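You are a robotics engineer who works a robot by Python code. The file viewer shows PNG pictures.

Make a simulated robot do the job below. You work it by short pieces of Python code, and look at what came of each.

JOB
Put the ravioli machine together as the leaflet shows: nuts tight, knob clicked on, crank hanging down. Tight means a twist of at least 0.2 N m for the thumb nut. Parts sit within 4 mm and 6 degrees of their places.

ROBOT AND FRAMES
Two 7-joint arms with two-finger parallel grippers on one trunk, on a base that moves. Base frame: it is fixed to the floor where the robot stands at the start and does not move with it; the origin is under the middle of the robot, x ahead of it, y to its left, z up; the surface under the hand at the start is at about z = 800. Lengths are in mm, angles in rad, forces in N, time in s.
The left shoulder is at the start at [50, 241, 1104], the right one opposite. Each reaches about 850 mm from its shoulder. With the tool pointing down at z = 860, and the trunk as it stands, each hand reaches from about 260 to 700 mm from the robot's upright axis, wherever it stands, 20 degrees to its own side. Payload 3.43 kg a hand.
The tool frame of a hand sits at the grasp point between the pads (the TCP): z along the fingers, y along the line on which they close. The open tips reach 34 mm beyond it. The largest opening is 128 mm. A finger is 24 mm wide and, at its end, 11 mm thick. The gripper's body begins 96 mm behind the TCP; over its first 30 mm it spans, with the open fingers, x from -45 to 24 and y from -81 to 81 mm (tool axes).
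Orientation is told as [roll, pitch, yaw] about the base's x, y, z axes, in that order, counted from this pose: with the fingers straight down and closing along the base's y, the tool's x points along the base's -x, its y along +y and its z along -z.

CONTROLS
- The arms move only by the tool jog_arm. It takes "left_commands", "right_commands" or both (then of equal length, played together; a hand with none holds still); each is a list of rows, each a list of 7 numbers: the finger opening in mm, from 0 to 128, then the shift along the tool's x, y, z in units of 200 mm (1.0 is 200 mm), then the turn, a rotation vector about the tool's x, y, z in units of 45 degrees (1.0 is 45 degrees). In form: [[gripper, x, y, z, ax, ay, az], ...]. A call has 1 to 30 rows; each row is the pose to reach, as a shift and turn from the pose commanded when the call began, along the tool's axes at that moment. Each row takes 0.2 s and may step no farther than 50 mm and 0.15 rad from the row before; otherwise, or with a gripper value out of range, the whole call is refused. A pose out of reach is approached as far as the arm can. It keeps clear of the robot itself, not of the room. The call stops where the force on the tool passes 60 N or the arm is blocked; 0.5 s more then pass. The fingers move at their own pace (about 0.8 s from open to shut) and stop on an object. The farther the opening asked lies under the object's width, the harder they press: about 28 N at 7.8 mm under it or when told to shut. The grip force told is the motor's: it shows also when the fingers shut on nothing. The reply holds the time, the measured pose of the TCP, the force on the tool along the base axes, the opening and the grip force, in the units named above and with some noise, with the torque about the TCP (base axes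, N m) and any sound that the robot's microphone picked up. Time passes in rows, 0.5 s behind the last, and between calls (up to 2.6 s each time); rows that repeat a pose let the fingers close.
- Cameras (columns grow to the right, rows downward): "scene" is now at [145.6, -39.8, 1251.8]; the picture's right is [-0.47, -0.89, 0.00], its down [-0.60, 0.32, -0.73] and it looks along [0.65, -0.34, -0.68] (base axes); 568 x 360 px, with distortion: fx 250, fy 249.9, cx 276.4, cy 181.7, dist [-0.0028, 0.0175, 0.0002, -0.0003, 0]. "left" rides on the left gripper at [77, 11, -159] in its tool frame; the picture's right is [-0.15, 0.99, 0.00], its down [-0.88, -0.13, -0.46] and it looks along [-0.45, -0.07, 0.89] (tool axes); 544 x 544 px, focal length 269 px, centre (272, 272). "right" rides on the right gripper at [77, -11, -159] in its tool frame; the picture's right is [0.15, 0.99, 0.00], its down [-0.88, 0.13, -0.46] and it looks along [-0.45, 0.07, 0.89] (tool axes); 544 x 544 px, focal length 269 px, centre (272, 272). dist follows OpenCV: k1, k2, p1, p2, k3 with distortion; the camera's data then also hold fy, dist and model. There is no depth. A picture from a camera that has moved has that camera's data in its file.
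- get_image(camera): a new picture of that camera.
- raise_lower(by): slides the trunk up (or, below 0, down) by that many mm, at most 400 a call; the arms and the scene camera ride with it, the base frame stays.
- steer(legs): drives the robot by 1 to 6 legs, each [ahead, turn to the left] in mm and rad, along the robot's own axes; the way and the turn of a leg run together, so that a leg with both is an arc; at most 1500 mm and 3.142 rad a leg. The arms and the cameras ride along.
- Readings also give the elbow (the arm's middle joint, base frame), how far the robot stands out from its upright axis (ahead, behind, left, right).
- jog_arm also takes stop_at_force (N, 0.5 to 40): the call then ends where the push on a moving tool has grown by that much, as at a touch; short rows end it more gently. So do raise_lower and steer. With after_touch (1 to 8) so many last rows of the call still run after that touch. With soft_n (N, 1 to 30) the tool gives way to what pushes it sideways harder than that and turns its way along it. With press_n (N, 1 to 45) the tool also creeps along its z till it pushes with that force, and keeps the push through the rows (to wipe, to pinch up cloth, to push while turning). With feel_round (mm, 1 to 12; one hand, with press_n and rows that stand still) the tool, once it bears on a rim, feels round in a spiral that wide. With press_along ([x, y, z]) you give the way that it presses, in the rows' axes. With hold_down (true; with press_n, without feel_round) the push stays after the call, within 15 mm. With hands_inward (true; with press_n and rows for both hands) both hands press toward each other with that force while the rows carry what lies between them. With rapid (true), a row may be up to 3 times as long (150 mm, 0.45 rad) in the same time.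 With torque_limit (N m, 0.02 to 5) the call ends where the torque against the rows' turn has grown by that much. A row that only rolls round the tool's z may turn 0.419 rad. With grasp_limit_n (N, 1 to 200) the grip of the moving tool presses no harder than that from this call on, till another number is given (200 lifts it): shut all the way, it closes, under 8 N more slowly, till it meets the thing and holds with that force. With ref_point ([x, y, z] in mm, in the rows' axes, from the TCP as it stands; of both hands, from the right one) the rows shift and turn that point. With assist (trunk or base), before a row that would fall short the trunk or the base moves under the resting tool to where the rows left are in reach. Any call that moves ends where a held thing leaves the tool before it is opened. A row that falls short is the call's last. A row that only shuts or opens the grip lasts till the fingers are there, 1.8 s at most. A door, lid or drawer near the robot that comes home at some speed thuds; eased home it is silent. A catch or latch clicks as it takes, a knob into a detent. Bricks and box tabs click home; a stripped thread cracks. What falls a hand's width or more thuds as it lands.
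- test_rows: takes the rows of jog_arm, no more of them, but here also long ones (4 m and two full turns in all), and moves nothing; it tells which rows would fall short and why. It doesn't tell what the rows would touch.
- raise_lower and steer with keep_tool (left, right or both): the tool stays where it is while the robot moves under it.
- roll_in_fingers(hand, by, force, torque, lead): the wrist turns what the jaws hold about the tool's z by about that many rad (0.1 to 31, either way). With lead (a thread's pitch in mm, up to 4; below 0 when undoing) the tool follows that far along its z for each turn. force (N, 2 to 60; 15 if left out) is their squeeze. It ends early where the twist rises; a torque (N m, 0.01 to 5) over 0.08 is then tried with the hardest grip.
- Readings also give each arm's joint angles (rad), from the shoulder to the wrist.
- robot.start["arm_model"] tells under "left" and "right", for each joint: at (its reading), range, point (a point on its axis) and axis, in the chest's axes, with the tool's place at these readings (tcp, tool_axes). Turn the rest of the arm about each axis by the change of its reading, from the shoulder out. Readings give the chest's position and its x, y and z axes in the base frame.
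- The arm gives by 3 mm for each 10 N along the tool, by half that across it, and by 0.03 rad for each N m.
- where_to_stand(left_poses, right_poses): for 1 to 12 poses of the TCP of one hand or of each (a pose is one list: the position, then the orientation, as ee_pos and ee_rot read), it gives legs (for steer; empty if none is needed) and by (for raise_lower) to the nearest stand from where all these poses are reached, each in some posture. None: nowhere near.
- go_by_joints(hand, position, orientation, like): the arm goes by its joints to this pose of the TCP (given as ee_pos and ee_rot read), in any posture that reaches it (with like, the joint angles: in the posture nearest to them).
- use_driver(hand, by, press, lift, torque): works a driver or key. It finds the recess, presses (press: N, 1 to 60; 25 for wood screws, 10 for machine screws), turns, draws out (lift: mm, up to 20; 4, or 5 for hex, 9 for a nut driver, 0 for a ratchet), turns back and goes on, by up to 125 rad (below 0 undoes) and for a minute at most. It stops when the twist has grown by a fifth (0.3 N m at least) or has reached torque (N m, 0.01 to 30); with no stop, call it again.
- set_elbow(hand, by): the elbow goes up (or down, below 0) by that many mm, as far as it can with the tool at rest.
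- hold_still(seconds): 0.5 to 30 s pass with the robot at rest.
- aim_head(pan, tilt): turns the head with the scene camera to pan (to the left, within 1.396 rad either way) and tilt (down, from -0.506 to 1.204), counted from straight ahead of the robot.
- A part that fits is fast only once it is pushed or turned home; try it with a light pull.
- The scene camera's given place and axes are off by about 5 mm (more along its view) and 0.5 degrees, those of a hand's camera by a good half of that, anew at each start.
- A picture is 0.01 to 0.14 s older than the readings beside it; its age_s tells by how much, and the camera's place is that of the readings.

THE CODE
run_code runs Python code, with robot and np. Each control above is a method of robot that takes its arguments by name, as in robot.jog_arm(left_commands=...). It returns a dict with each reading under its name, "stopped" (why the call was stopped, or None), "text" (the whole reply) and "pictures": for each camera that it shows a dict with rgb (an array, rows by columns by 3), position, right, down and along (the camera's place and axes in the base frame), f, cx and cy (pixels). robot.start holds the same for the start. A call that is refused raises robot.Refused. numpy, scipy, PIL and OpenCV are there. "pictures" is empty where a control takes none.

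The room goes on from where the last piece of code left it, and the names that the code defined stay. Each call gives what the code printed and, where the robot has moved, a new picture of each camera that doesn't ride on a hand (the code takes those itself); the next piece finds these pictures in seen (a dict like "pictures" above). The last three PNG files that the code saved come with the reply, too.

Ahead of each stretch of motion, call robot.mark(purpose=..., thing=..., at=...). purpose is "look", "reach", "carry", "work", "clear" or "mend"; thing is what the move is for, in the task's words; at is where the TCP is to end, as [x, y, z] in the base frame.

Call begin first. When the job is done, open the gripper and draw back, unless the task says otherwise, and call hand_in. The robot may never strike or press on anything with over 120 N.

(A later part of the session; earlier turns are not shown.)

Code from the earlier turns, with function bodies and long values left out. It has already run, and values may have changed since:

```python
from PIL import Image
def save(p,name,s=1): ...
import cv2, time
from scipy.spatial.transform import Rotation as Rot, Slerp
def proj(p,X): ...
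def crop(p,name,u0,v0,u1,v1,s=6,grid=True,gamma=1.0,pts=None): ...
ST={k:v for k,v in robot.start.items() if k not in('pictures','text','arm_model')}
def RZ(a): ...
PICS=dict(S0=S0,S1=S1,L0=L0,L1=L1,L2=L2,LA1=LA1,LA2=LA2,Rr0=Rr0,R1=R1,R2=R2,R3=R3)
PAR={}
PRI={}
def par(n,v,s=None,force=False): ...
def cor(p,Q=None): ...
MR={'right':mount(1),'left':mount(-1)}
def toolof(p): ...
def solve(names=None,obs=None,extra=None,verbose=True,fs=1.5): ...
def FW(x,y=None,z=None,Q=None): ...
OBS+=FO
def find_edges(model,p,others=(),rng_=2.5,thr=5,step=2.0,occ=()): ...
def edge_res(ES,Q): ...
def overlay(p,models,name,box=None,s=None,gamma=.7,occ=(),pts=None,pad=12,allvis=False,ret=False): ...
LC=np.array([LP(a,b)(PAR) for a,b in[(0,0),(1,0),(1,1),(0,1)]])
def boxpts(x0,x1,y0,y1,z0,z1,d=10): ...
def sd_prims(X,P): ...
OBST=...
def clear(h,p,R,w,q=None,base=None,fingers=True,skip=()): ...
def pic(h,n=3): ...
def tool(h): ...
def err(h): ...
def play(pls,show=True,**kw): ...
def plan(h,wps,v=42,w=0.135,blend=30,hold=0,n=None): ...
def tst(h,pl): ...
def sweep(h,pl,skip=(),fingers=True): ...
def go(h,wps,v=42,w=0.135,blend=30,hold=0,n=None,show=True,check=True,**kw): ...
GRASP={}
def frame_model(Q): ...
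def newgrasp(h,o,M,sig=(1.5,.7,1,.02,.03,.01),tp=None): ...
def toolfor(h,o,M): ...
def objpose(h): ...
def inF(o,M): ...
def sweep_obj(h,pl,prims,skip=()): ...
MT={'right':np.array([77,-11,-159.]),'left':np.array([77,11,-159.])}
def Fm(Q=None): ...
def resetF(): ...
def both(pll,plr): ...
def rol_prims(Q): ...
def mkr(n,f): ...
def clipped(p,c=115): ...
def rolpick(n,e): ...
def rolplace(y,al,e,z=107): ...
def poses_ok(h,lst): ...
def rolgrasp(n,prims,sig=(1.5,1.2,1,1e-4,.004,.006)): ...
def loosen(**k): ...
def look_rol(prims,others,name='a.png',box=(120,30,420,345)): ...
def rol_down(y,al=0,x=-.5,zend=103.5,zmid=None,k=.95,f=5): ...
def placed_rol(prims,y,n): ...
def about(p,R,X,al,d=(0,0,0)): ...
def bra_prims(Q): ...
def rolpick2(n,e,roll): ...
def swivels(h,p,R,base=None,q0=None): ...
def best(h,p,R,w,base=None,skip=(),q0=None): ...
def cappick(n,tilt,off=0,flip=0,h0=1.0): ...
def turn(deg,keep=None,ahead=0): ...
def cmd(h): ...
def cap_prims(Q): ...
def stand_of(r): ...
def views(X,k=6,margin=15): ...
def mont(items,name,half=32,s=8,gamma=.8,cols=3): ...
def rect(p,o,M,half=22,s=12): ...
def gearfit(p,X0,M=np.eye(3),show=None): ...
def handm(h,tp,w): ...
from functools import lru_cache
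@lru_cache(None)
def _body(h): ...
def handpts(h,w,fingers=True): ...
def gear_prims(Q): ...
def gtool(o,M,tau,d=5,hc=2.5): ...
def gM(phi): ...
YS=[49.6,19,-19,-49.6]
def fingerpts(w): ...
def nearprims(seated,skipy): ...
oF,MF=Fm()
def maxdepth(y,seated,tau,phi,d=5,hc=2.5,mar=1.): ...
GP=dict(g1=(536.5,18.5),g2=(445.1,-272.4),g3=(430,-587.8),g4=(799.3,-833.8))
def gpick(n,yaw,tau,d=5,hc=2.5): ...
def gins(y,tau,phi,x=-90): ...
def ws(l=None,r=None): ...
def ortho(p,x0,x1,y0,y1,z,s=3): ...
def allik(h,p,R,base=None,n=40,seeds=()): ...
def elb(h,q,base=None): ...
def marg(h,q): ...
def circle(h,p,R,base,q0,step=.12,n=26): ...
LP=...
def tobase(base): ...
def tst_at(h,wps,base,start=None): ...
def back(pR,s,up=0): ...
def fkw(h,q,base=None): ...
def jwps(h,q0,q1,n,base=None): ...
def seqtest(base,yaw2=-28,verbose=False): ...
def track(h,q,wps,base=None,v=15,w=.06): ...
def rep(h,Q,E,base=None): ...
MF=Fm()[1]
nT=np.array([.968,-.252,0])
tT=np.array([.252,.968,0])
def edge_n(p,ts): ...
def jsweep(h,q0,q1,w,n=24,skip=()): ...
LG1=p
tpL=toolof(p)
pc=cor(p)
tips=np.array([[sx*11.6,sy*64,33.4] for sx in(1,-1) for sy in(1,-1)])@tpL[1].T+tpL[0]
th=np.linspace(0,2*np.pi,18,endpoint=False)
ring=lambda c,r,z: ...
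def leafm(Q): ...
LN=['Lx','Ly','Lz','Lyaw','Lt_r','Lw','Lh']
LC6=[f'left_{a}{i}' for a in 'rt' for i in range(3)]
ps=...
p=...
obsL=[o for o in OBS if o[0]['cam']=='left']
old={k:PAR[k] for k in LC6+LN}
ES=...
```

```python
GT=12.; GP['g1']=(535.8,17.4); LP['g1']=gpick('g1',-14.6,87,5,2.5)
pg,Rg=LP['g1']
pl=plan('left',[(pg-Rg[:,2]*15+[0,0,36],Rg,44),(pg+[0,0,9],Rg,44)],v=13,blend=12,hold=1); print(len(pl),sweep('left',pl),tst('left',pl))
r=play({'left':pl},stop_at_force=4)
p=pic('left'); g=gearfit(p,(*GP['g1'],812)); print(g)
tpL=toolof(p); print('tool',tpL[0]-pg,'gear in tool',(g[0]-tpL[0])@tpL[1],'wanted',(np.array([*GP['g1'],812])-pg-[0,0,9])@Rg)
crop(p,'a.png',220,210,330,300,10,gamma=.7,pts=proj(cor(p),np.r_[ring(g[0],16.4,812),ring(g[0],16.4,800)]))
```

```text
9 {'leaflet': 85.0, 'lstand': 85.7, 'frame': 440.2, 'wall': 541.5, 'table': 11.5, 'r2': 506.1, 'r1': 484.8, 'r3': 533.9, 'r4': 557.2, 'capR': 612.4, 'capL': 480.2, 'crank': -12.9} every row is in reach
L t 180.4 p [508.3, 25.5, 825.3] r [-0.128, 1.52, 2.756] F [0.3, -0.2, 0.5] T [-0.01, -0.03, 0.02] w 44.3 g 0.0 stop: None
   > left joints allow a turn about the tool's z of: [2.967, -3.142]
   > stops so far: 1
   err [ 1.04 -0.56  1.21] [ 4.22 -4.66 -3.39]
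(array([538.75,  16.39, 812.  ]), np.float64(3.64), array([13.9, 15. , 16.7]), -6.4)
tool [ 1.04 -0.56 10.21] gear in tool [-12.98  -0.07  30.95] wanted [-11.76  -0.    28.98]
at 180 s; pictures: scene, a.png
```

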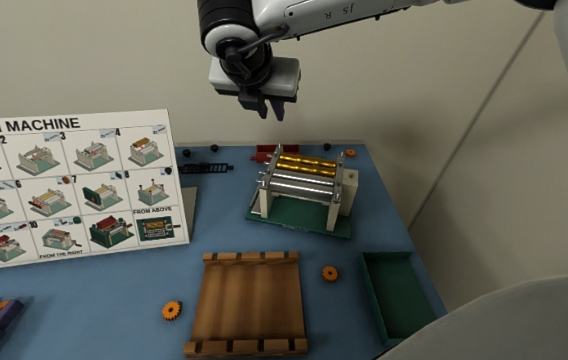

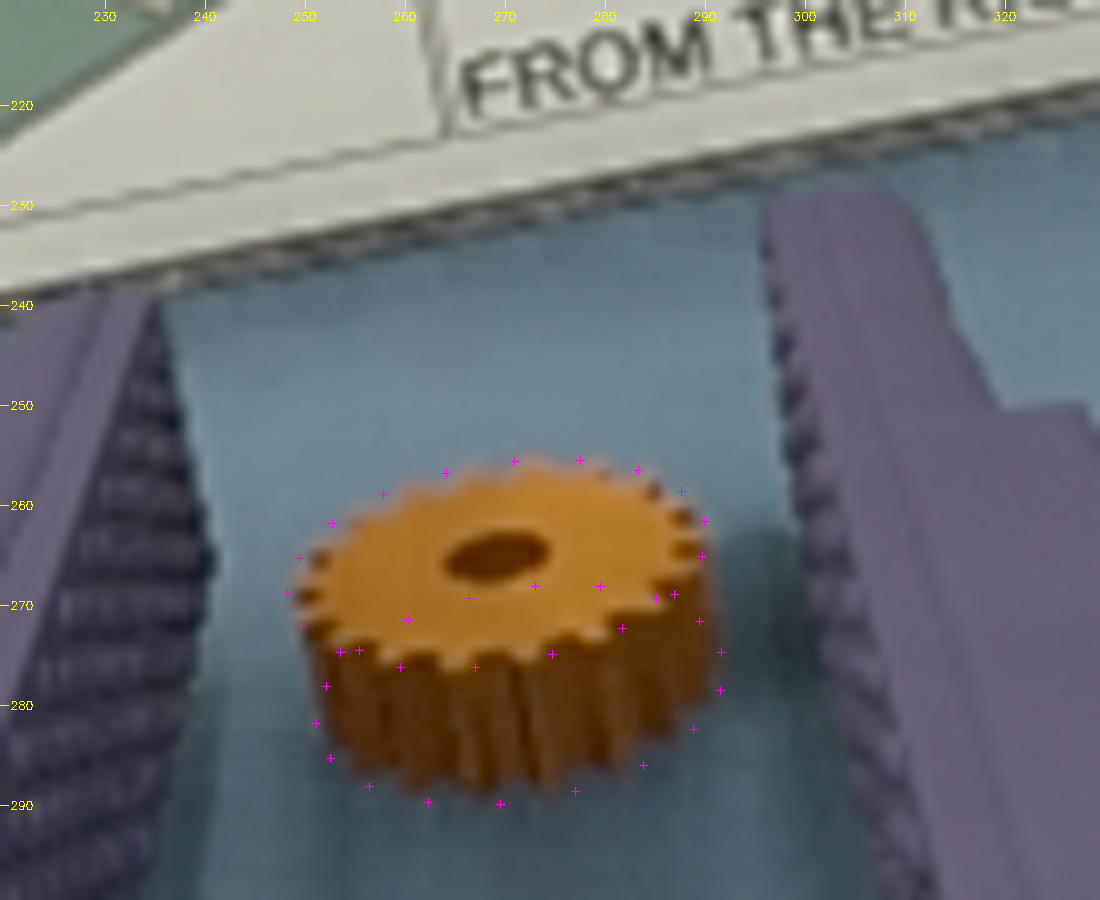

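```python
save(p,'b.png',2)
GP['g1']=(537.3,16.8); pg,Rg=gpick('g1',-14.6,87,8,2.5); e=err('left')
pcg=pg-np.array([.5,-.3,.8]); Rcg=Rot.from_rotvec([-.003,.003,.002]).as_matrix()@Rg
r=go('left',[(pcg,Rcg,44)],v=4,stop_at_force=3)
print('finger corner z',[(tool('left')[0]+tool('left')[1]@[-12,s*20,34])[2].round(1) for s in(1,-1)])
if not r['stopped']:
    r=play({'left':[(pcg,Rcg,0)]},grasp_limit_n=7)
p=pic('left'); crop(p,'a.png',220,210,330,300,10,gamma=.7)
```

```text
L t 181.7 p [511.9, 24.6, 815.1] r [0.061, 1.519, 2.952] F [0.3, 0.5, 0.2] T [0.0, 0.03, -0.06] w 44.3 g 0.0 stop: None
   > left joints allow a turn about the tool's z of: [2.967, -3.142]
   > stops so far: 1
   err [-0.09  0.91  0.06] [-0.84 -4.48  3.16]
finger corner z [np.float64(801.9), np.float64(801.8)]
L t 183.4 p [511.9, 24.6, 815.0] r [0.063, 1.52, 2.952] F [-0.2, -0.2, -0.7] T [-0.01, -0.02, 0.0] w 29.4 g 7.6 stop: None
   > left joints allow a turn about the tool's z of: [2.967, -3.142]
   > stops so far: 1
   err [-0.12  0.91 -0.08] [-0.9  -4.2   3.21]
at 183 s; pictures: scene, b.png, a.png
```

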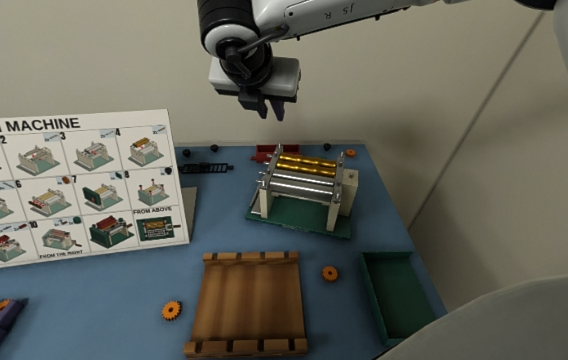

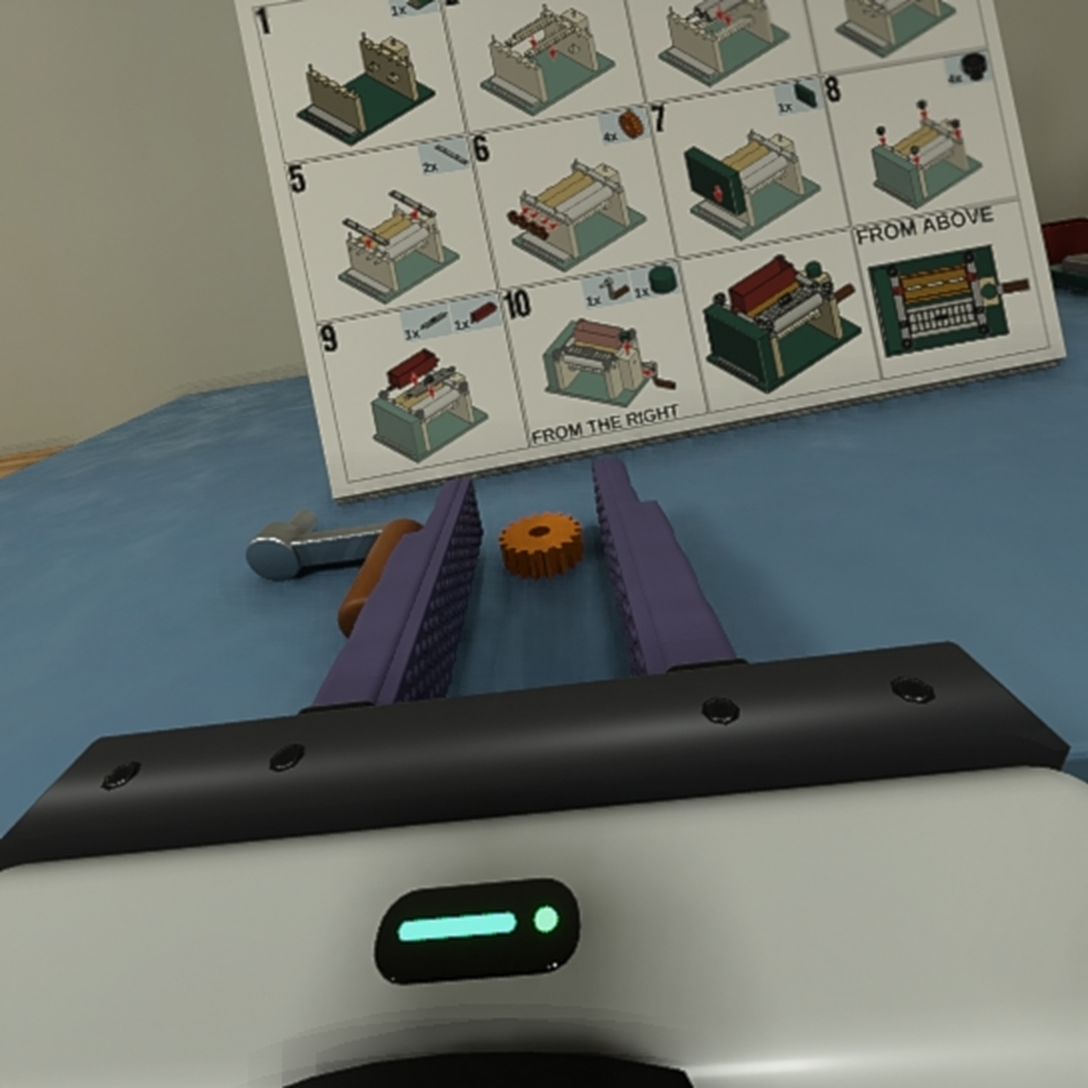

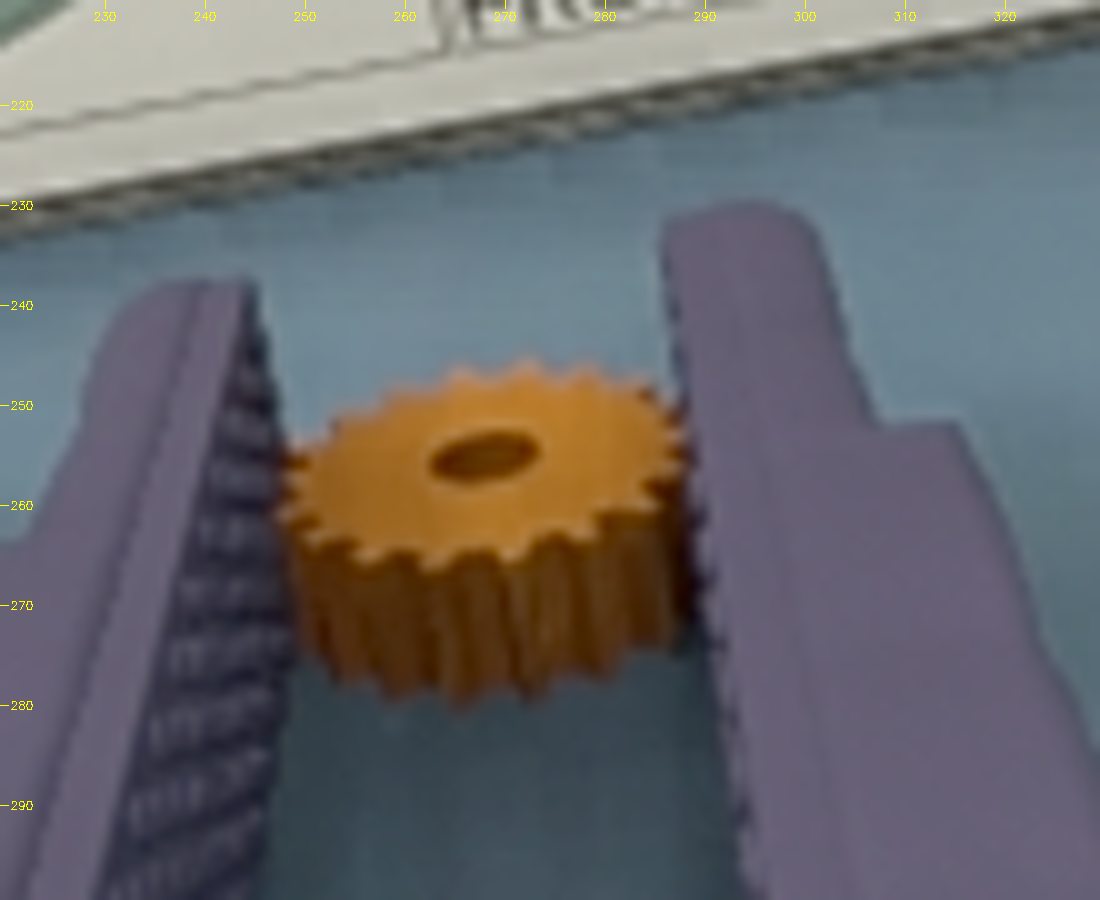

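```python
OBST['rack']=lambda Q:(np.zeros(3),np.c_[nT,tT,[0,0,1]],[('b',420,612,-405,-183,800,838)])
def gear_prims(Q): return [('c',2,0,0,16.3,0,GT,'no'),('c',2,0,0,4.3,0,GT,'hole')]
def gear_inhand(h,n=3):
    "gear centre in the tool frame, from the hole's rim on its top face (the gear still lies on the table)"
    out=[]
    for i in range(n):
        p=pic(h); t=toolof(p); g=gearfit(p,t[0]+t[1]@[-2,0,26]*[1,1,0]*1 if False else np.r_[(t[0]+t[1]@[-2,0,26])[:2],800+GT])
        out.append((g[0]-t[0])@t[1])
    return np.array(out),t
X,t=gear_inhand('left'); print(X)
c=X.mean(0); Mg=RZ(-14.6); newgrasp('left',t[0]+t[1]@c-[0,0,GT],Mg,sig=(.6,.4,1.2,.01,.01,.01),tp=t); print(GRASP['left'])
resetF()
PHI=72
st=toolfor('left',FW(-114,49.6,105.5),gM(PHI)); pc,Rc=cmd('left')
via=back(st,110); via=(via[0]+[0,0,10],via[1])
wp=[(pc+[0,0,45]-Rc[:,2]*8,Rc,0),(*via,0),(*st,0)]
pl=plan('left',wp,v=34,w=.12,blend=60); print(len(pl),sweep('left',pl),sweep_obj('left',pl,gear_prims),tst('left',pl))
Q,E,_=track('left',np.array(ST['left_joint angles']),wp); print(rep('left',Q,E))
pr,Rr=cmd('right'); plr=plan('right',[(pr+Fm()[1]@[100,-10,-40],Rr,44)],n=len(pl)); print(sweep('right',plr),both(pl,plr))
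```

```text
[[-2.12  0.58 25.23]
 [-2.12  0.57 25.23]
 [-2.12  0.57 25.25]]
(array([-14.1 ,   0.53,  25.84]), array([[ 0.05,  0.  ,  1.  ],
       [ 0.01, -1.  ,  0.  ],
       [ 1.  ,  0.01, -0.05]]))
21 {'leaflet': 11.6, 'lstand': 69.9, 'frame': 0.2, 'wall': 195.4, 'table': 10.1, 'r2': 10.7, 'r1': 15.2, 'r3': 9.1, 'r4': 8.5, 'capR': 161.8, 'capL': 0.4, 'crank': -5.5, 'rack': 56.7} {'leaflet': 15.7, 'lstand': 66.9, 'frame': 25.1, 'wall': 195.2, 'table': 8.4, 'r2': 12.7, 'r1': 23.8, 'r3': 7.5, 'r4': 8.0, 'capR': 186.7, 'capL': 25.1, 'crank': 11.8, 'rack': 90.6} every row is in reach
end [ 1.08 -0.13 -1.41  1.03  0.13 -0.42 -0.57] elb [ 344. -153. 1017.] marg 0.28 maxstep 0.11 min|j6| 0.42 maxj2 1.30 err 0.0
{'leaflet': 158.6, 'lstand': 245.7, 'frame': 84.0, 'wall': 246.1, 'table': 199.4, 'r2': 79.5, 'r1': 87.0, 'r3': 84.2, 'r4': 97.3, 'capR': 78.0, 'capL': 92.8, 'crank': 548.2, 'rack': 218.3} every row is in reach
at 183 s; pictures: scene
```

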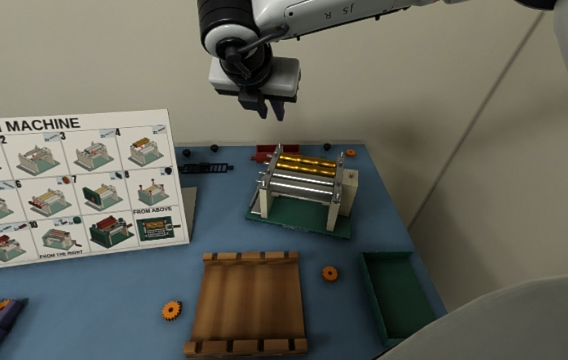

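```python
def camm(h,tp,a=21,b=21,d0=-23,d1=0):
    return lambda Q:(tp[0]+tp[1]@MT[h],tp[1]@MR[h],[('b',-a,a,-b,b,d0,d1)])
def bodym(tp): return lambda Q:(tp[0],tp[1],[('b',-20,24,-66,66,-112,-96),('b',-45,-20,-25,25,-170,-124)])
print(list(PICS)[40:])
overlay(PICS['S56'],[camm('right',toolof(PICS['R55'])),bodym(toolof(PICS['R55']))],'a.png',box=(415,40,568,170),s=8,gamma=.5,allvis=True)
overlay(PICS['S51'],[camm('right',toolof(PICS['R50'])),bodym(toolof(PICS['R50']))],'b.png',box=(0,140,190,300),s=7,gamma=.5,allvis=True)
overlay(PICS['S17'],[camm('right',toolof(PICS['R16'])),bodym(toolof(PICS['R16']))],'c.png',box=(160,20,290,170),s=7,gamma=.5,allvis=True)
```

```text
['R40', 'R41', 'R42', 'R43', 'R44', 'R45', 'R46', 'R47', 'R48', 'R49', 'R50', 'S51', 'R52', 'R53', 'R54', 'R55', 'S56', 'R57', 'L58', 'R59', 'R60', 'R61', 'S62', 'L63', 'R64', 'R65', 'R66', 'R67', 'L68', 'L69', 'L70', 'L71', 'L72', 'L73']
a.png box (415, 40, 568, 170) s 8
b.png box (0, 140, 190, 300) s 7
c.png box (160, 20, 290, 170) s 7
at 183 s; pictures: a.png, b.png, c.png
```

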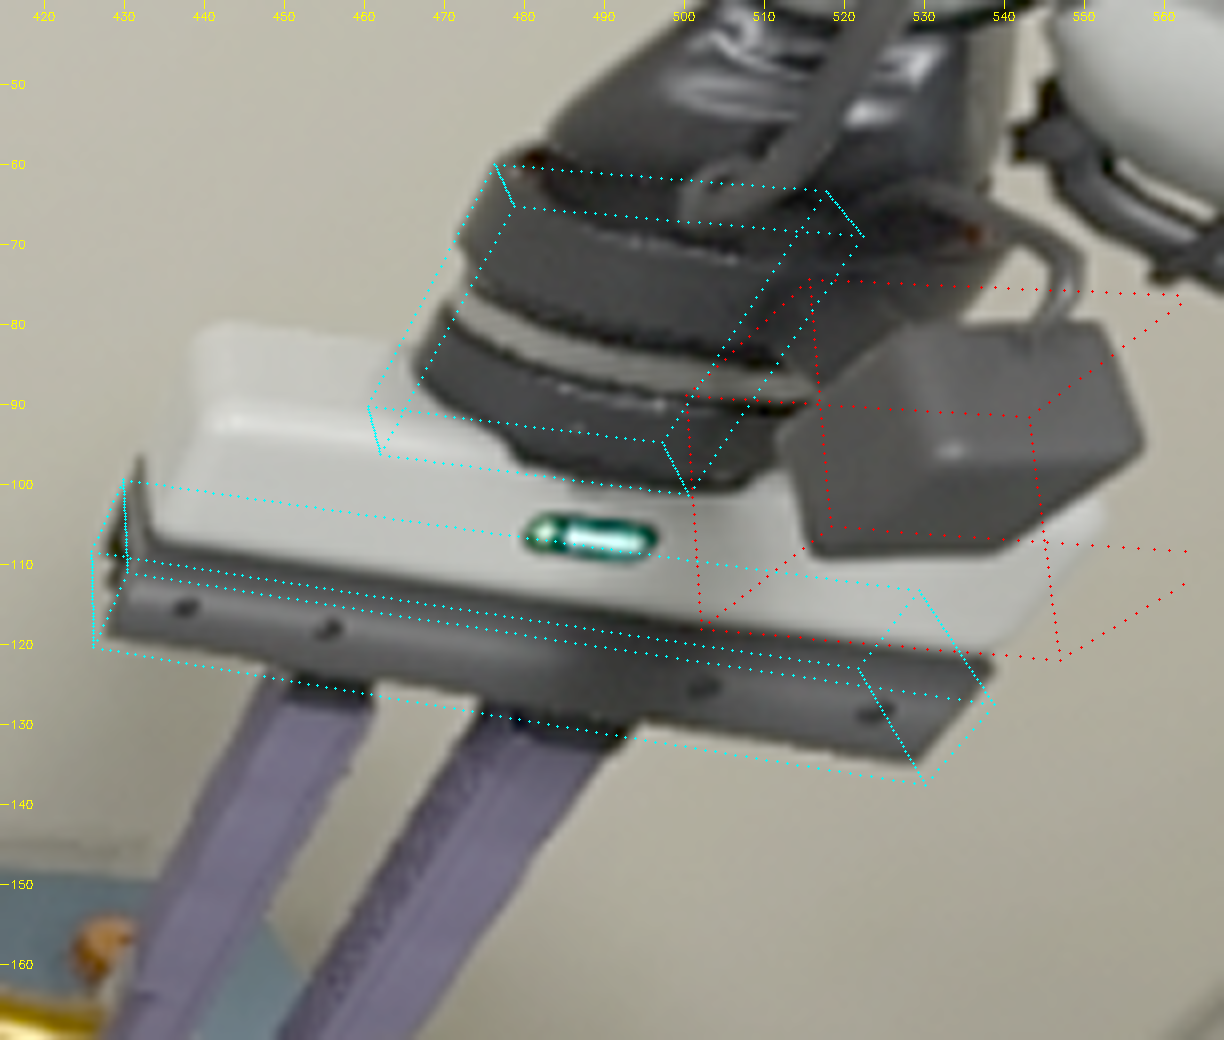

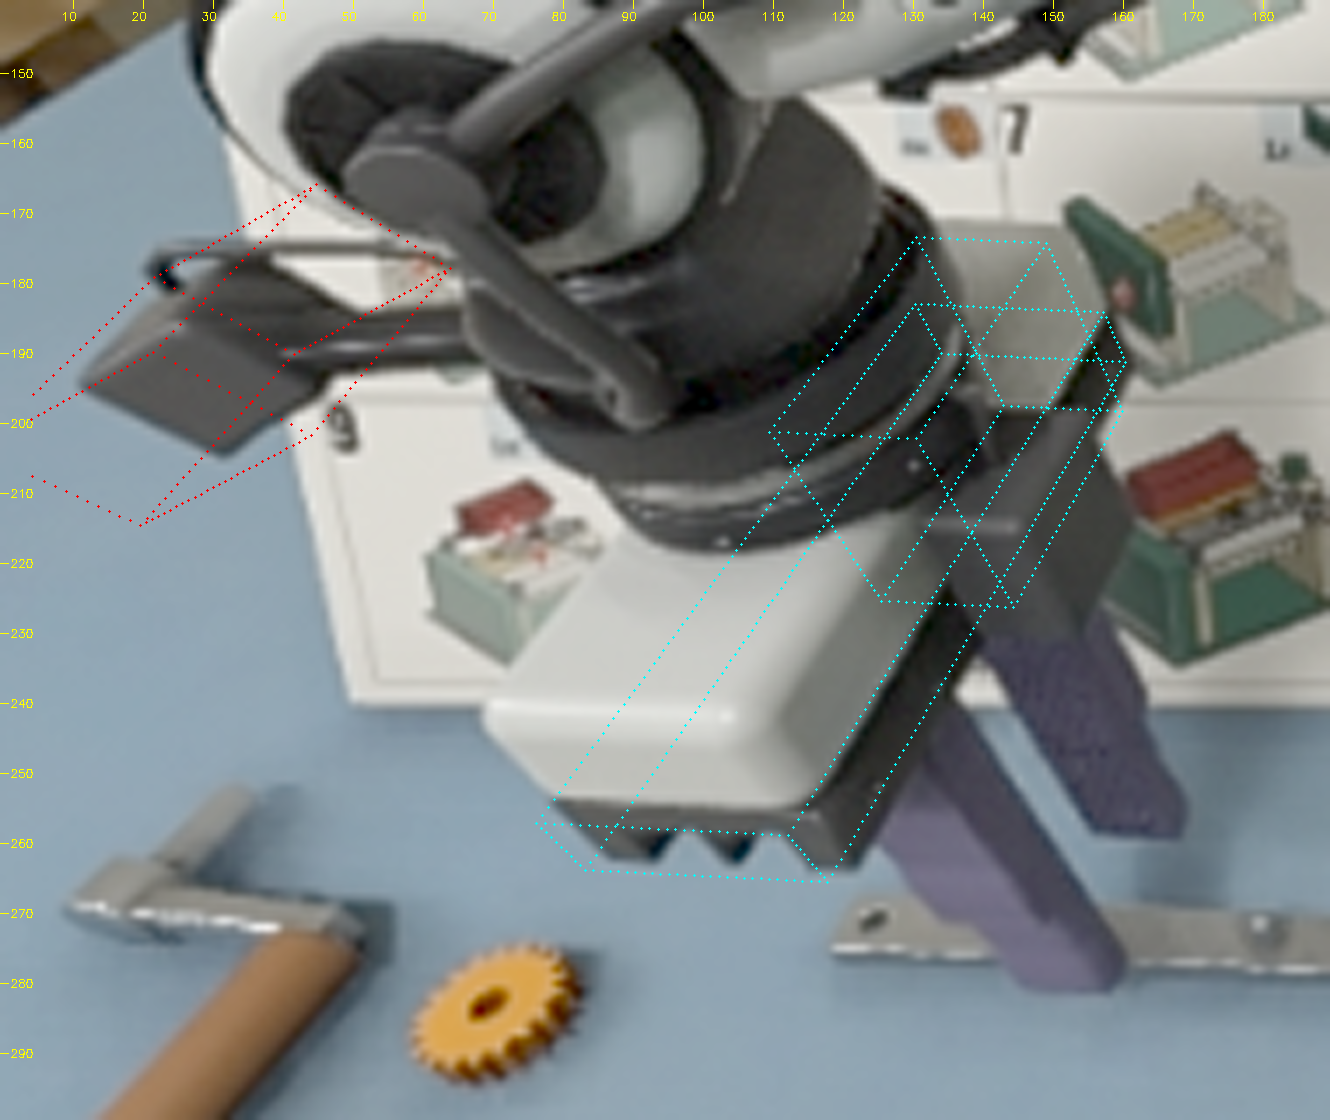

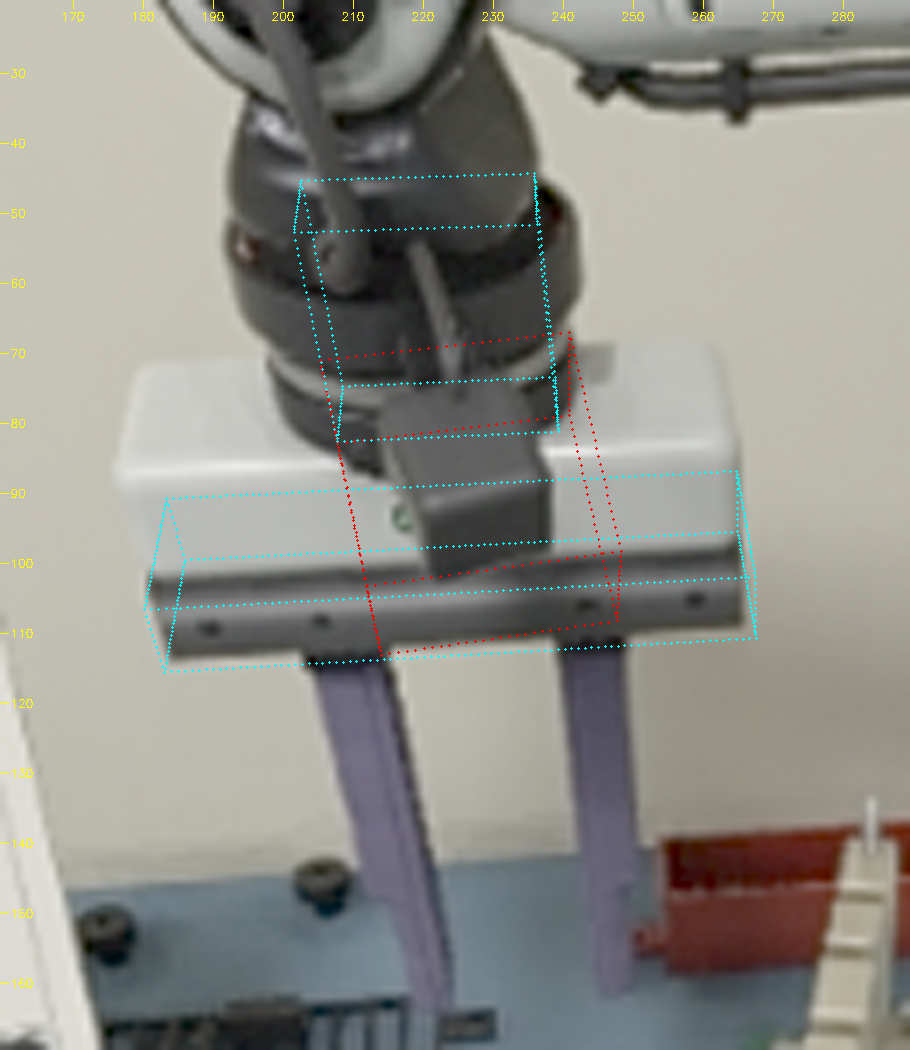

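```python
@lru_cache(None)
def _body(h):
    cy=MT[h][1]; C=boxpts(-13,13,-15,15,-26,1,6)@MR[h].T+MT[h]
    a,z=np.meshgrid(np.linspace(0,2*np.pi,24,endpoint=False),np.arange(-200,-145,8)); cyl=np.c_[40*np.cos(a.ravel()),40*np.sin(a.ravel()),z.ravel()]
    return np.concatenate([boxpts(-20,24,-66,66,-114,-96,4),boxpts(-24,27,-67,67,-152,-112,6),boxpts(-46,-20,-25,25,-180,-116,6),C,boxpts(30,70,cy-8,cy+8,-195,-168),cyl])
def fingerpts(w): return np.concatenate([b for s in(-1,1) for b in (boxpts(-12,12,*sorted([s*w/2,s*(w/2+11)]),0,34,1.5),boxpts(-13,13,*sorted([s*w/2,s*(w/2+18)]),-96,2,2))])
FP=np.r_[fingerpts(29.4),fingerpts(35)]
def nearprims(seated,skipy):
    P=[('c',0,y,105.5,4,-108,-80) for y in YS if y!=skipy]+[('c',0,y,105.5,15,-101.6,-89.4) for y in seated]
    return P+[('b',-88.9,-72.7,-83,83,0,119.5),('c',2,-80.8,73.8,3,100,134),('c',2,-80.8,-73.8,3,100,134),('c',2,-80.8,34.3,3,100,130),('c',2,-80.8,-34.3,3,100,130)]
def gclear(h,y,seated,tau,phi,d,hc):
    P=nearprims(seated,y); p,R=gtool(FW(-89.6,y,105.5),gM(phi),tau,d,hc)
    f=sd_prims((p+FP@R.T-oF)@MF,[x for x in P if x[0]=='c']).min(); b=sd_prims((p+_body(h)@R.T-oF)@MF,P).min()
    L=clear(h,*gtool(FW(-113,y,105.5),gM(phi),tau,d,hc),36,fingers=False)
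    return f"{phi}: f{f:.1f} b{b:.0f} L{L['leaflet']:.0f} rk{L['rack']:.0f}"
resetF(); oF,MF=Fm()
for h,y,seated,tau,d,phis in[('left',49.6,[],87,8,(82,85,88,90,93)),('left',19,[49.6],87,8,(78,82,85,88)),('left',19,[49.6],84,8,(78,82,85,88)),('left',-19,[49.6,19],72,5,(66,70,74,78,82)),('left',-19,[49.6,19],70,5,(66,70,74,78,82)),('right',-49.6,[49.6,19,-19],68,5,(50,55,60,65))]:
    print(h,y,tau,' | '.join(gclear(h,y,seated,tau,ph,d,2.3) for ph in phis))
```

```text
left 49.6 87 82: f-3.0 b2 L19 rk50 | 85: f2.1 b2 L15 rk37 | 88: f7.2 b2 L12 rk24 | 90: f9.3 b2 L9 rk16 | 93: f5.5 b2 L5 rk1
left 19 87 78: f-3.4 b20 L36 rk46 | 82: f1.2 b19 L32 rk37 | 85: f4.7 b20 L28 rk34 | 88: f8.3 b20 L25 rk23
left 19 84 78: f-3.5 b21 L26 rk48 | 82: f1.2 b21 L22 rk39 | 85: f4.7 b21 L18 rk35 | 88: f8.3 b22 L15 rk23
left -19 72 66: f-1.7 b67 L27 rk70 | 70: f0.2 b67 L26 rk60 | 74: f2.3 b66 L24 rk50 | 78: f4.3 b66 L21 rk38 | 82: f6.4 b66 L17 rk26
left -19 70 66: f-1.7 b69 L20 rk70 | 70: f0.2 b68 L19 rk61 | 74: f2.3 b68 L17 rk50 | 78: f4.3 b67 L14 rk39 | 82: f6.4 b68 L11 rk27
right -49.6 68 50: f0.0 b95 L38 rk94 | 55: f1.1 b94 L39 rk84 | 60: f2.5 b94 L39 rk73 | 65: f3.6 b93 L38 rk62
at 183 s; pictures: none, as the robot has not moved
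```

```python
PHI=86.5; MF=Fm()[1]
st=toolfor('left',FW(-113.5,49.6,105.5),gM(PHI)); pc,Rc=cmd('left')
wp=[(pc+[0,0,50]-Rc[:,2]*10,Rc,0),(st[0]+MF@[0,-135,40],st[1],0),(st[0]+MF@[0,-20,26],st[1],0),(*st,0)]
pl=plan('left',wp,v=32,w=.12,blend=45); f=lambda d:{k:v for k,v in d.items() if v<45}
print(len(pl),f(sweep('left',pl)),f(sweep_obj('left',pl,gear_prims)),tst('left',pl))
Q,E,_=track('left',np.array(ST['left_joint angles']),wp); print(rep('left',Q,E))
print([clear('left',p,R,30)['leaflet'] for p,R,g in pl])
print([round(np.linalg.norm(a[0]-b[0])) for a,b in zip(pl,pl[1:])])
plr=plan('right',[(pr+Fm()[1]@[100,-10,-40],Rr,44)],n=len(pl)); print(both(pl,plr))
```

```text
23 {'leaflet': 14.0, 'frame': 11.5, 'table': 9.5, 'r2': 10.1, 'r1': 11.7, 'r3': 8.3, 'r4': 7.7, 'capL': 10.2, 'crank': -5.4, 'rack': 31.4} {'leaflet': 30.8, 'frame': 24.6, 'table': 7.8, 'r2': 15.5, 'r1': 18.0, 'r3': 7.8, 'r4': 7.5, 'capL': 24.6, 'crank': 11.8} every row is in reach
end [ 0.8  -0.19 -1.1   0.93 -0.87 -0.18 -0.06] elb [ 300. -180.  954.] marg 0.21 maxstep 0.11 min|j6| 0.18 maxj2 1.32 err 0.0
[83.3, 91.8, 97.7, 90.7, 82.7, 74.9, 67.3, 60.0, 52.9, 46.1, 39.5, 32.7, 25.1, 21.1, 44.8, 67.9, 86.9, 85.7, 80.7, 55.4, 32.2, 18.7, 14.0]
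[24, 24, 31, 32, 32, 32, 32, 32, 32, 32, 32, 32, 32, 32, 32, 31, 29, 31, 32, 31, 23, 8]
every row is in reach
at 183 s; pictures: scene
```

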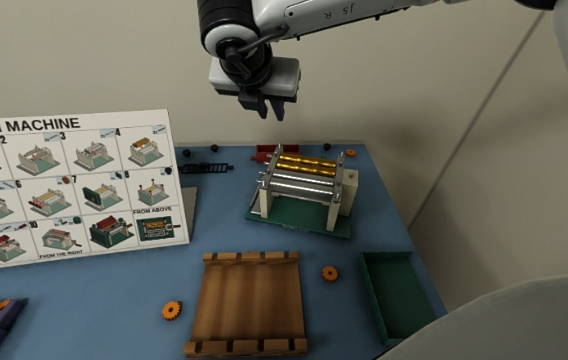

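```python
st=toolfor('left',FW(-115,49.6,105.5),gM(PHI)); vA=st[0]+MF@[0,-135,40]
Rm=Slerp([0,1],Rot.from_matrix([Rc,st[1]]))(.85).as_matrix()
wp=[(pc+[0,0,50]-Rc[:,2]*10,Rc,0),(np.array([525,-290,930.]),Rm,0),(vA,st[1],0),(st[0]+MF@[0,-20,26],st[1],0),(*st,0)]
pl=plan('left',wp,v=32,w=.12,blend=60,hold=1)
Ls=[clear('left',p,R,30)['leaflet'] for p,R,g in pl]; print(len(pl),Ls); Q,E,_=track('left',np.array(ST['left_joint angles']),wp); print(rep('left',Q,E))
plr=plan('right',[(pr+Fm()[1]@[100,-10,-40],Rr,44)],n=14); t=both(pl,plr); print(t)
if 'every row' in t and min(Ls)>10:
    robot.mark(purpose='carry',thing='first gear',at=[float(x) for x in toolfor('left',FW(-89.5,49.6,105.5),gM(PHI))[0]])
    r=play({'left':pl,'right':plr},grasp_limit_n=20)
    pL=pic('left'); pR=pic('right'); save(pL,'a.png',2); save(pR,'b.png',2); print(ST['left_joint angles'],ST['left_elbow'])
```

```text
26 [83.3, 91.5, 99.8, 97.5, 94.3, 91.3, 88.6, 86.2, 84.2, 82.4, 80.7, 77.8, 73.7, 66.6, 57.1, 56.1, 68.4, 81.5, 89.1, 83.4, 78.8, 53.4, 30.5, 17.3, 12.8, 12.8]
end [ 0.84 -0.17 -1.18  0.93 -0.93 -0.21  0.09] elb [ 307. -173.  962.] marg 0.23 maxstep 0.11 min|j6| 0.21 maxj2 1.32 err 0.0
every row is in reach
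L t 188.8 p [725.5, -499.4, 905.8] r [1.508, -0.005, -2.145] F [-0.2, -0.5, 0.7] T [0.01, -0.02, -0.04] w 29.1 g 18.2 stop: None
R t 188.8 p [607.7, -608.7, 1032.7] r [-0.004, 0.731, 2.622] F [-0.7, -0.8, -0.2] T [0.01, 0.0, 0.03] w 44.3 g 0.1 stop: None
   > left joints allow a turn about the tool's z of: [3.316, -2.443]
   > right joints allow a turn about the tool's z of: [1.047, -5.061]
   > stops so far: 1
   err [0.73 0.61 0.15] [-3.36 -2.87  0.82]
   err [ 0.43 -1.    0.99] [-0.09  2.81  0.12]
[0.833, -0.166, -1.171, 0.941, -0.925, -0.206, 0.068] [304.5, -168.3, 959.2]
at 189 s; pictures: scene, a.png, b.png
```

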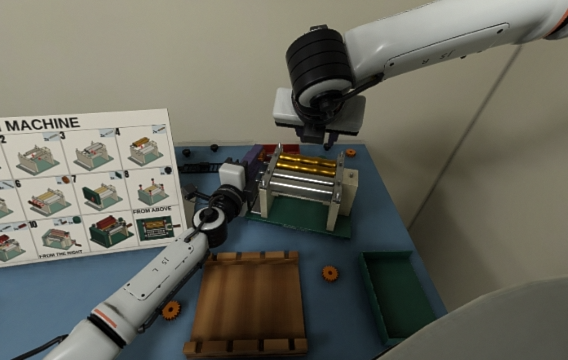

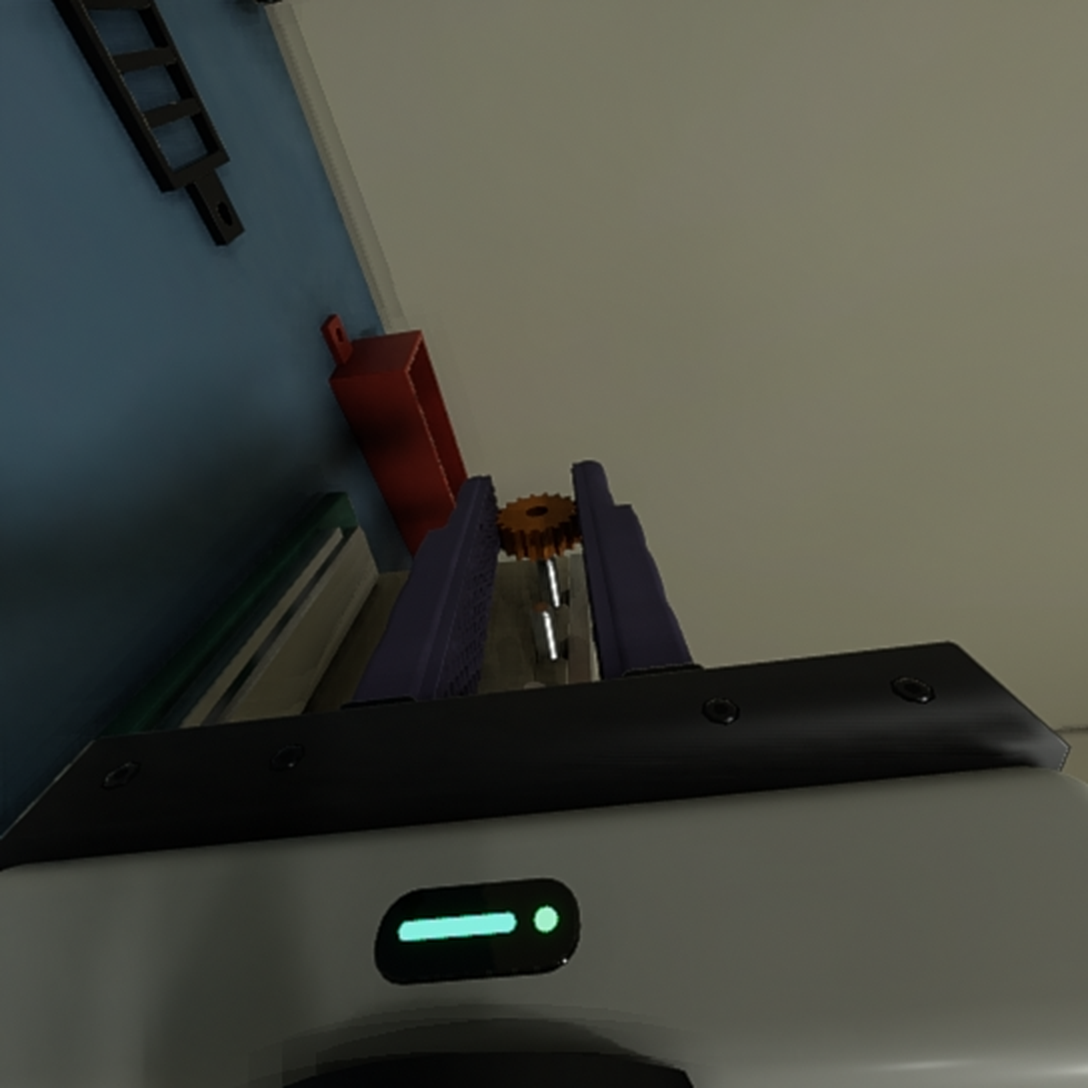

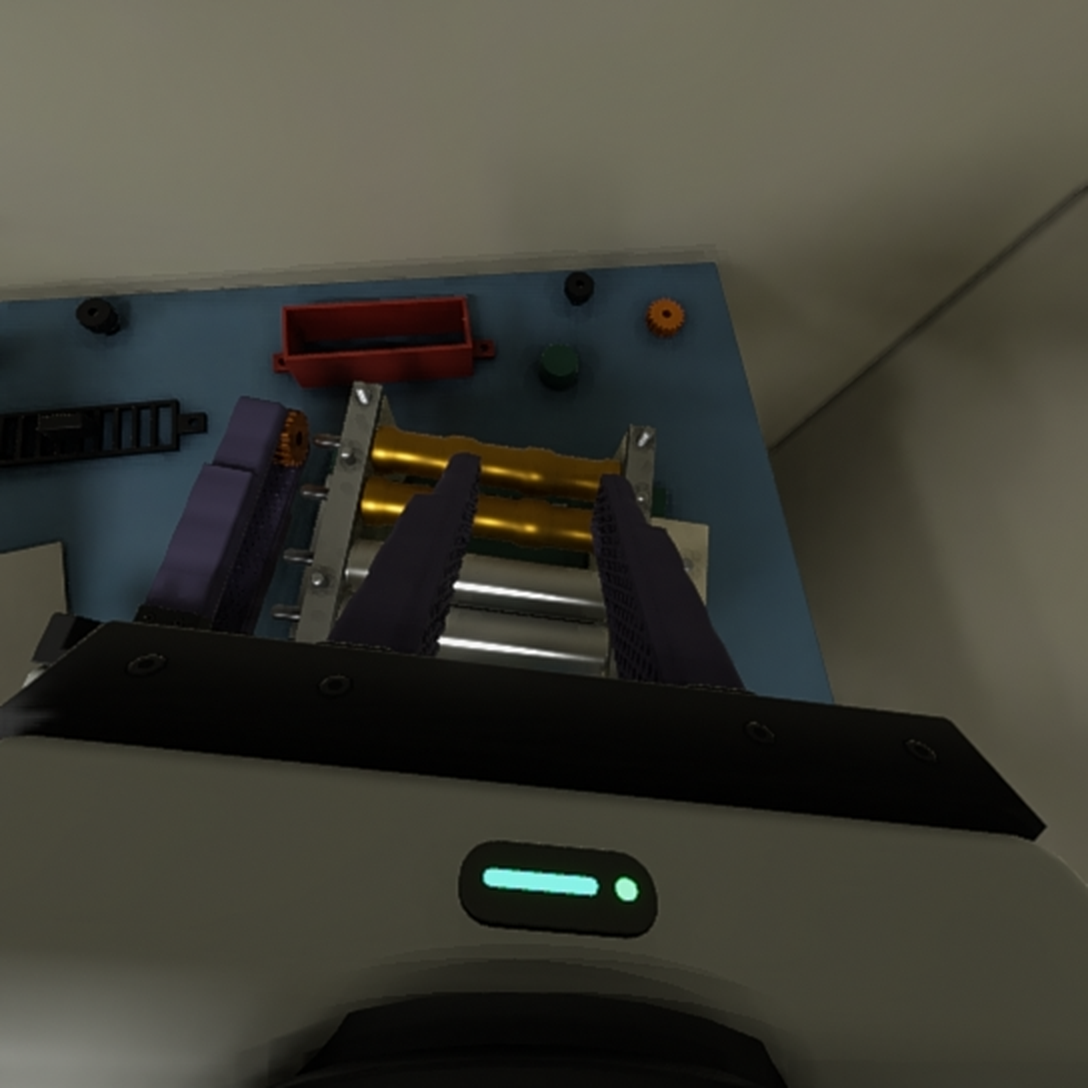

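```python
def plane_view(p,o,ex,ey,half=24,s=16,gamma=.55):
    im,g=rect(p,o,np.c_[ex,ey,np.cross(ex,ey)],half,s); im=(255*(im/255.)**gamma).astype(np.uint8).copy(); n=len(g)
    for k in range(-half,half+1,2):
        c=int((k+half)*s); L=14 if k%10==0 else 6
        cv2.line(im,(c,0),(c,L),(255,255,0),1); cv2.line(im,(0,c),(L,c),(255,255,0),1)
    for k in range(0,n,12): im[half*s,k:k+4]=(0,255,255); im[k:k+4,half*s]=(0,255,255)
    return im
def gear_views(y,pL,pR,name='a.png',x0=-110):
    resetF(); MF=Fm()[1]; ims=[]
    if pL is not None: ims.append(plane_view(pL,FW(x0,y,105.5),MF[:,0],MF[:,2]))
    if pR is not None: ims.append(plane_view(pR,FW(x0,y,105.5),MF[:,0],MF[:,1]))
    Image.fromarray(np.concatenate(ims,1)).save(name)
gear_views(49.6,pL,pR); print(inF(*objpose('left')))
```

```text
(array([-115.91,   49.94,  105.77]), array([-71.72, -67.8 ,  71.67]))
at 189 s; pictures: a.png
```

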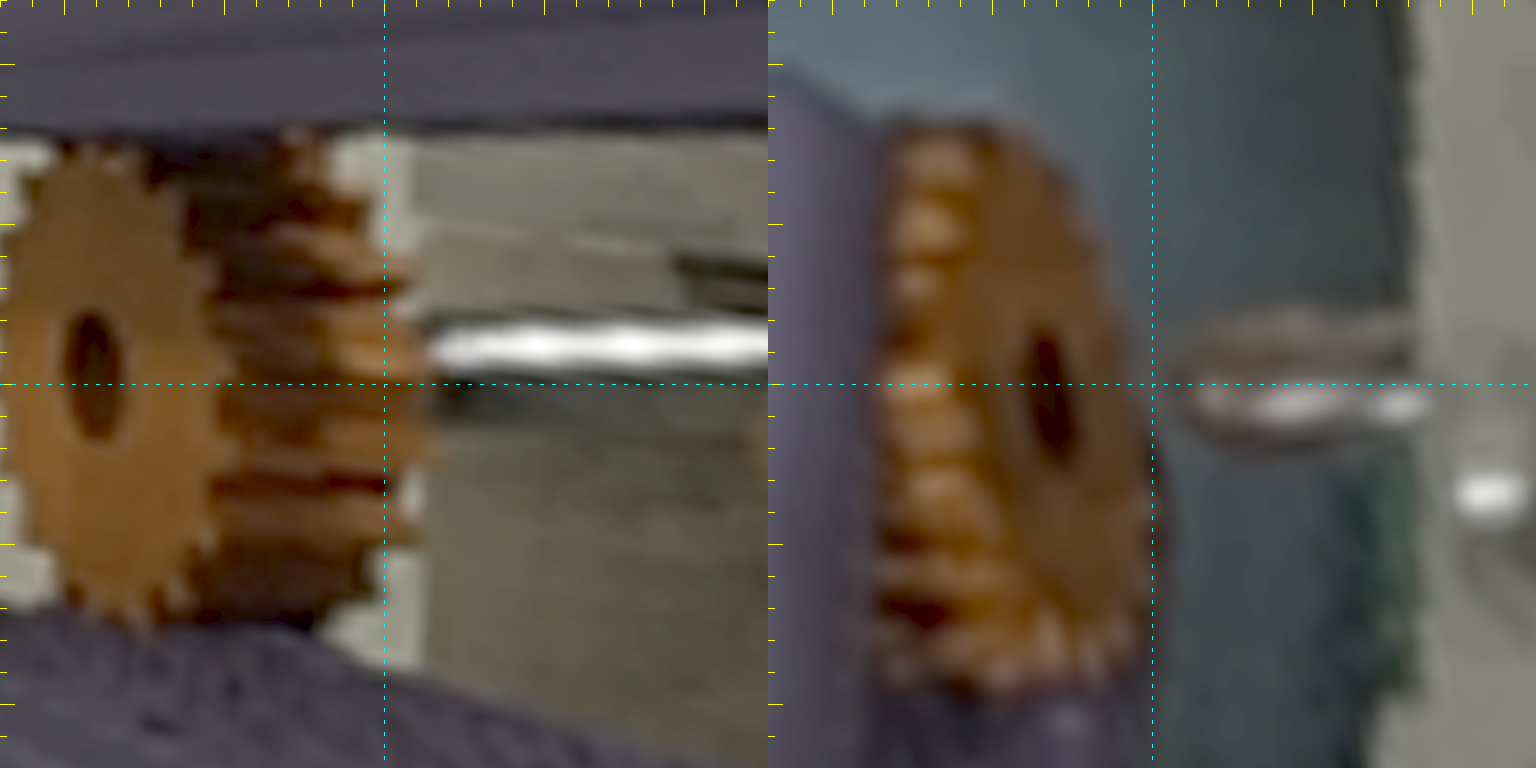

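```python
robot.mark(purpose='work',thing='first gear',at=[float(x) for x in toolfor('left',FW(-89.5,49.6,105.5),gM(PHI))[0]])
pc,Rc=cmd('left'); MF=Fm()[1]
r=go('left',[(pc+MF@[3.5,1.1,.2],Rc,0),(pc+MF@[26,1.1,.2],Rc,0)],v=2.5,blend=1,stop_at_force=4)
pL=pic('left'); pR=pic('right'); gear_views(49.6,pL,pR,x0=-102); print(inF(*objpose('left'))[0])
```

```text
L t 190.4 p [724.2, -503.9, 904.8] r [1.508, -0.003, -2.145] F [1.8, 1.3, -1.0] T [-0.03, -0.04, -0.14] w 29.1 g 18.5 stop: stopped in row 5 (left hand): the force on the tool changed by as much as was asked; the commanded pose now lies on the row's line, as far along as the tool got
   > left joints allow a turn about the tool's z of: [3.316, -1.745]
   > stops so far: 1
   > stopped in row 5 (left hand): the force on the tool changed by as much as was asked; the commanded pose now lies on the row's line, as far along as the tool got
[-111.03   51.08  104.43]
at 190 s; pictures: scene, a.png
```

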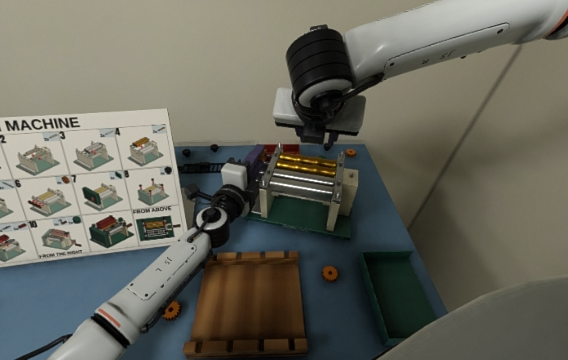

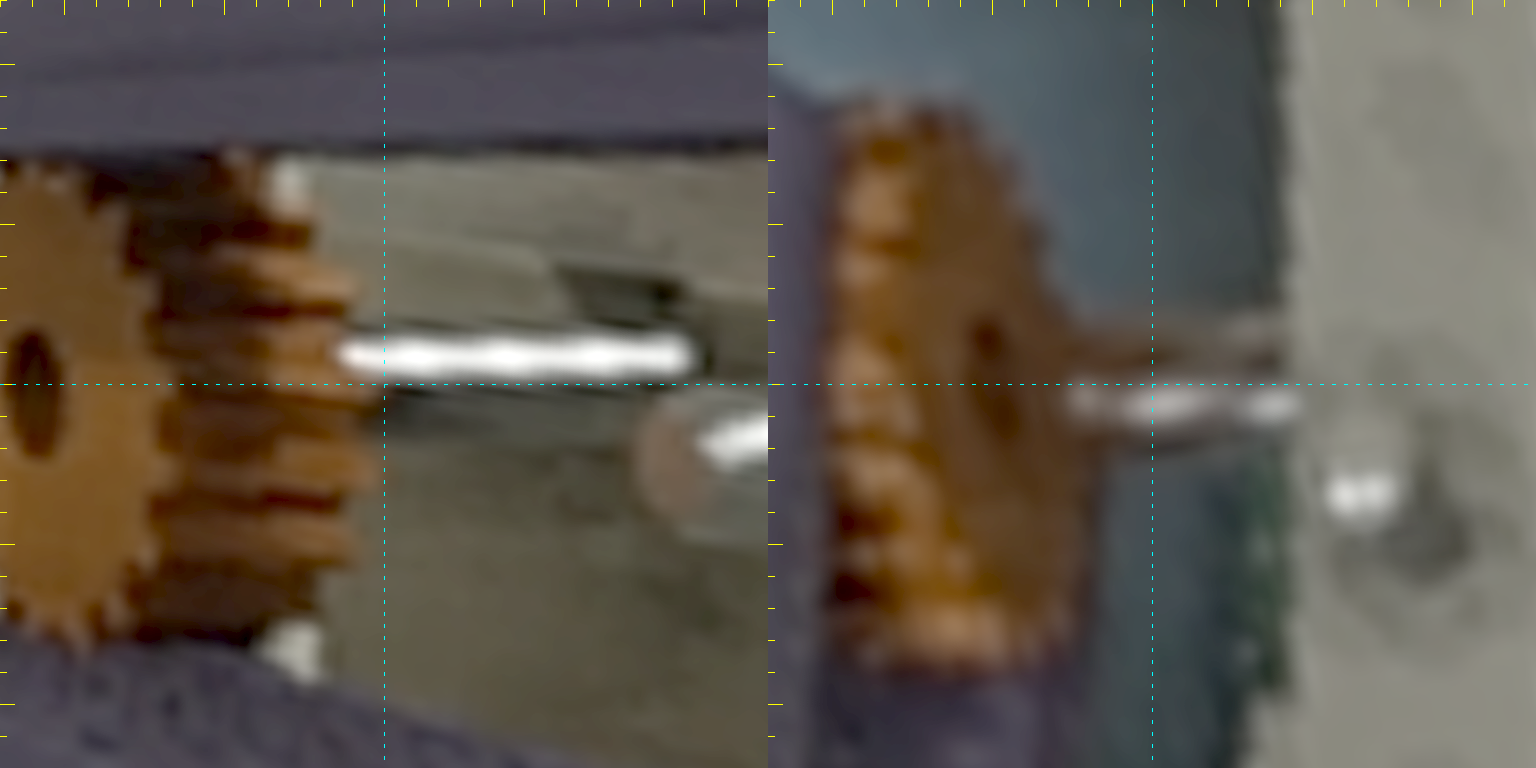

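```python
print(ST['left_joint angles'],ST['left_elbow'])
r=robot.hold_still(seconds=0.5) if False else None
Sx=pic('scene',5); tL=toolof(pL)
crop(Sx,'a.png',200,140,290,230,12,gamma=.6)
overlay(Sx,[bodym(tL),frame_model],'b.png',box=(200,140,290,230),s=12,gamma=.6,allvis=True)
```

```text
[0.829, -0.18, -1.166, 0.93, -0.939, -0.206, 0.068] [307.7, -174.7, 958.4]
b.png box (200, 140, 290, 230) s 12
at 190 s; pictures: a.png, b.png
```

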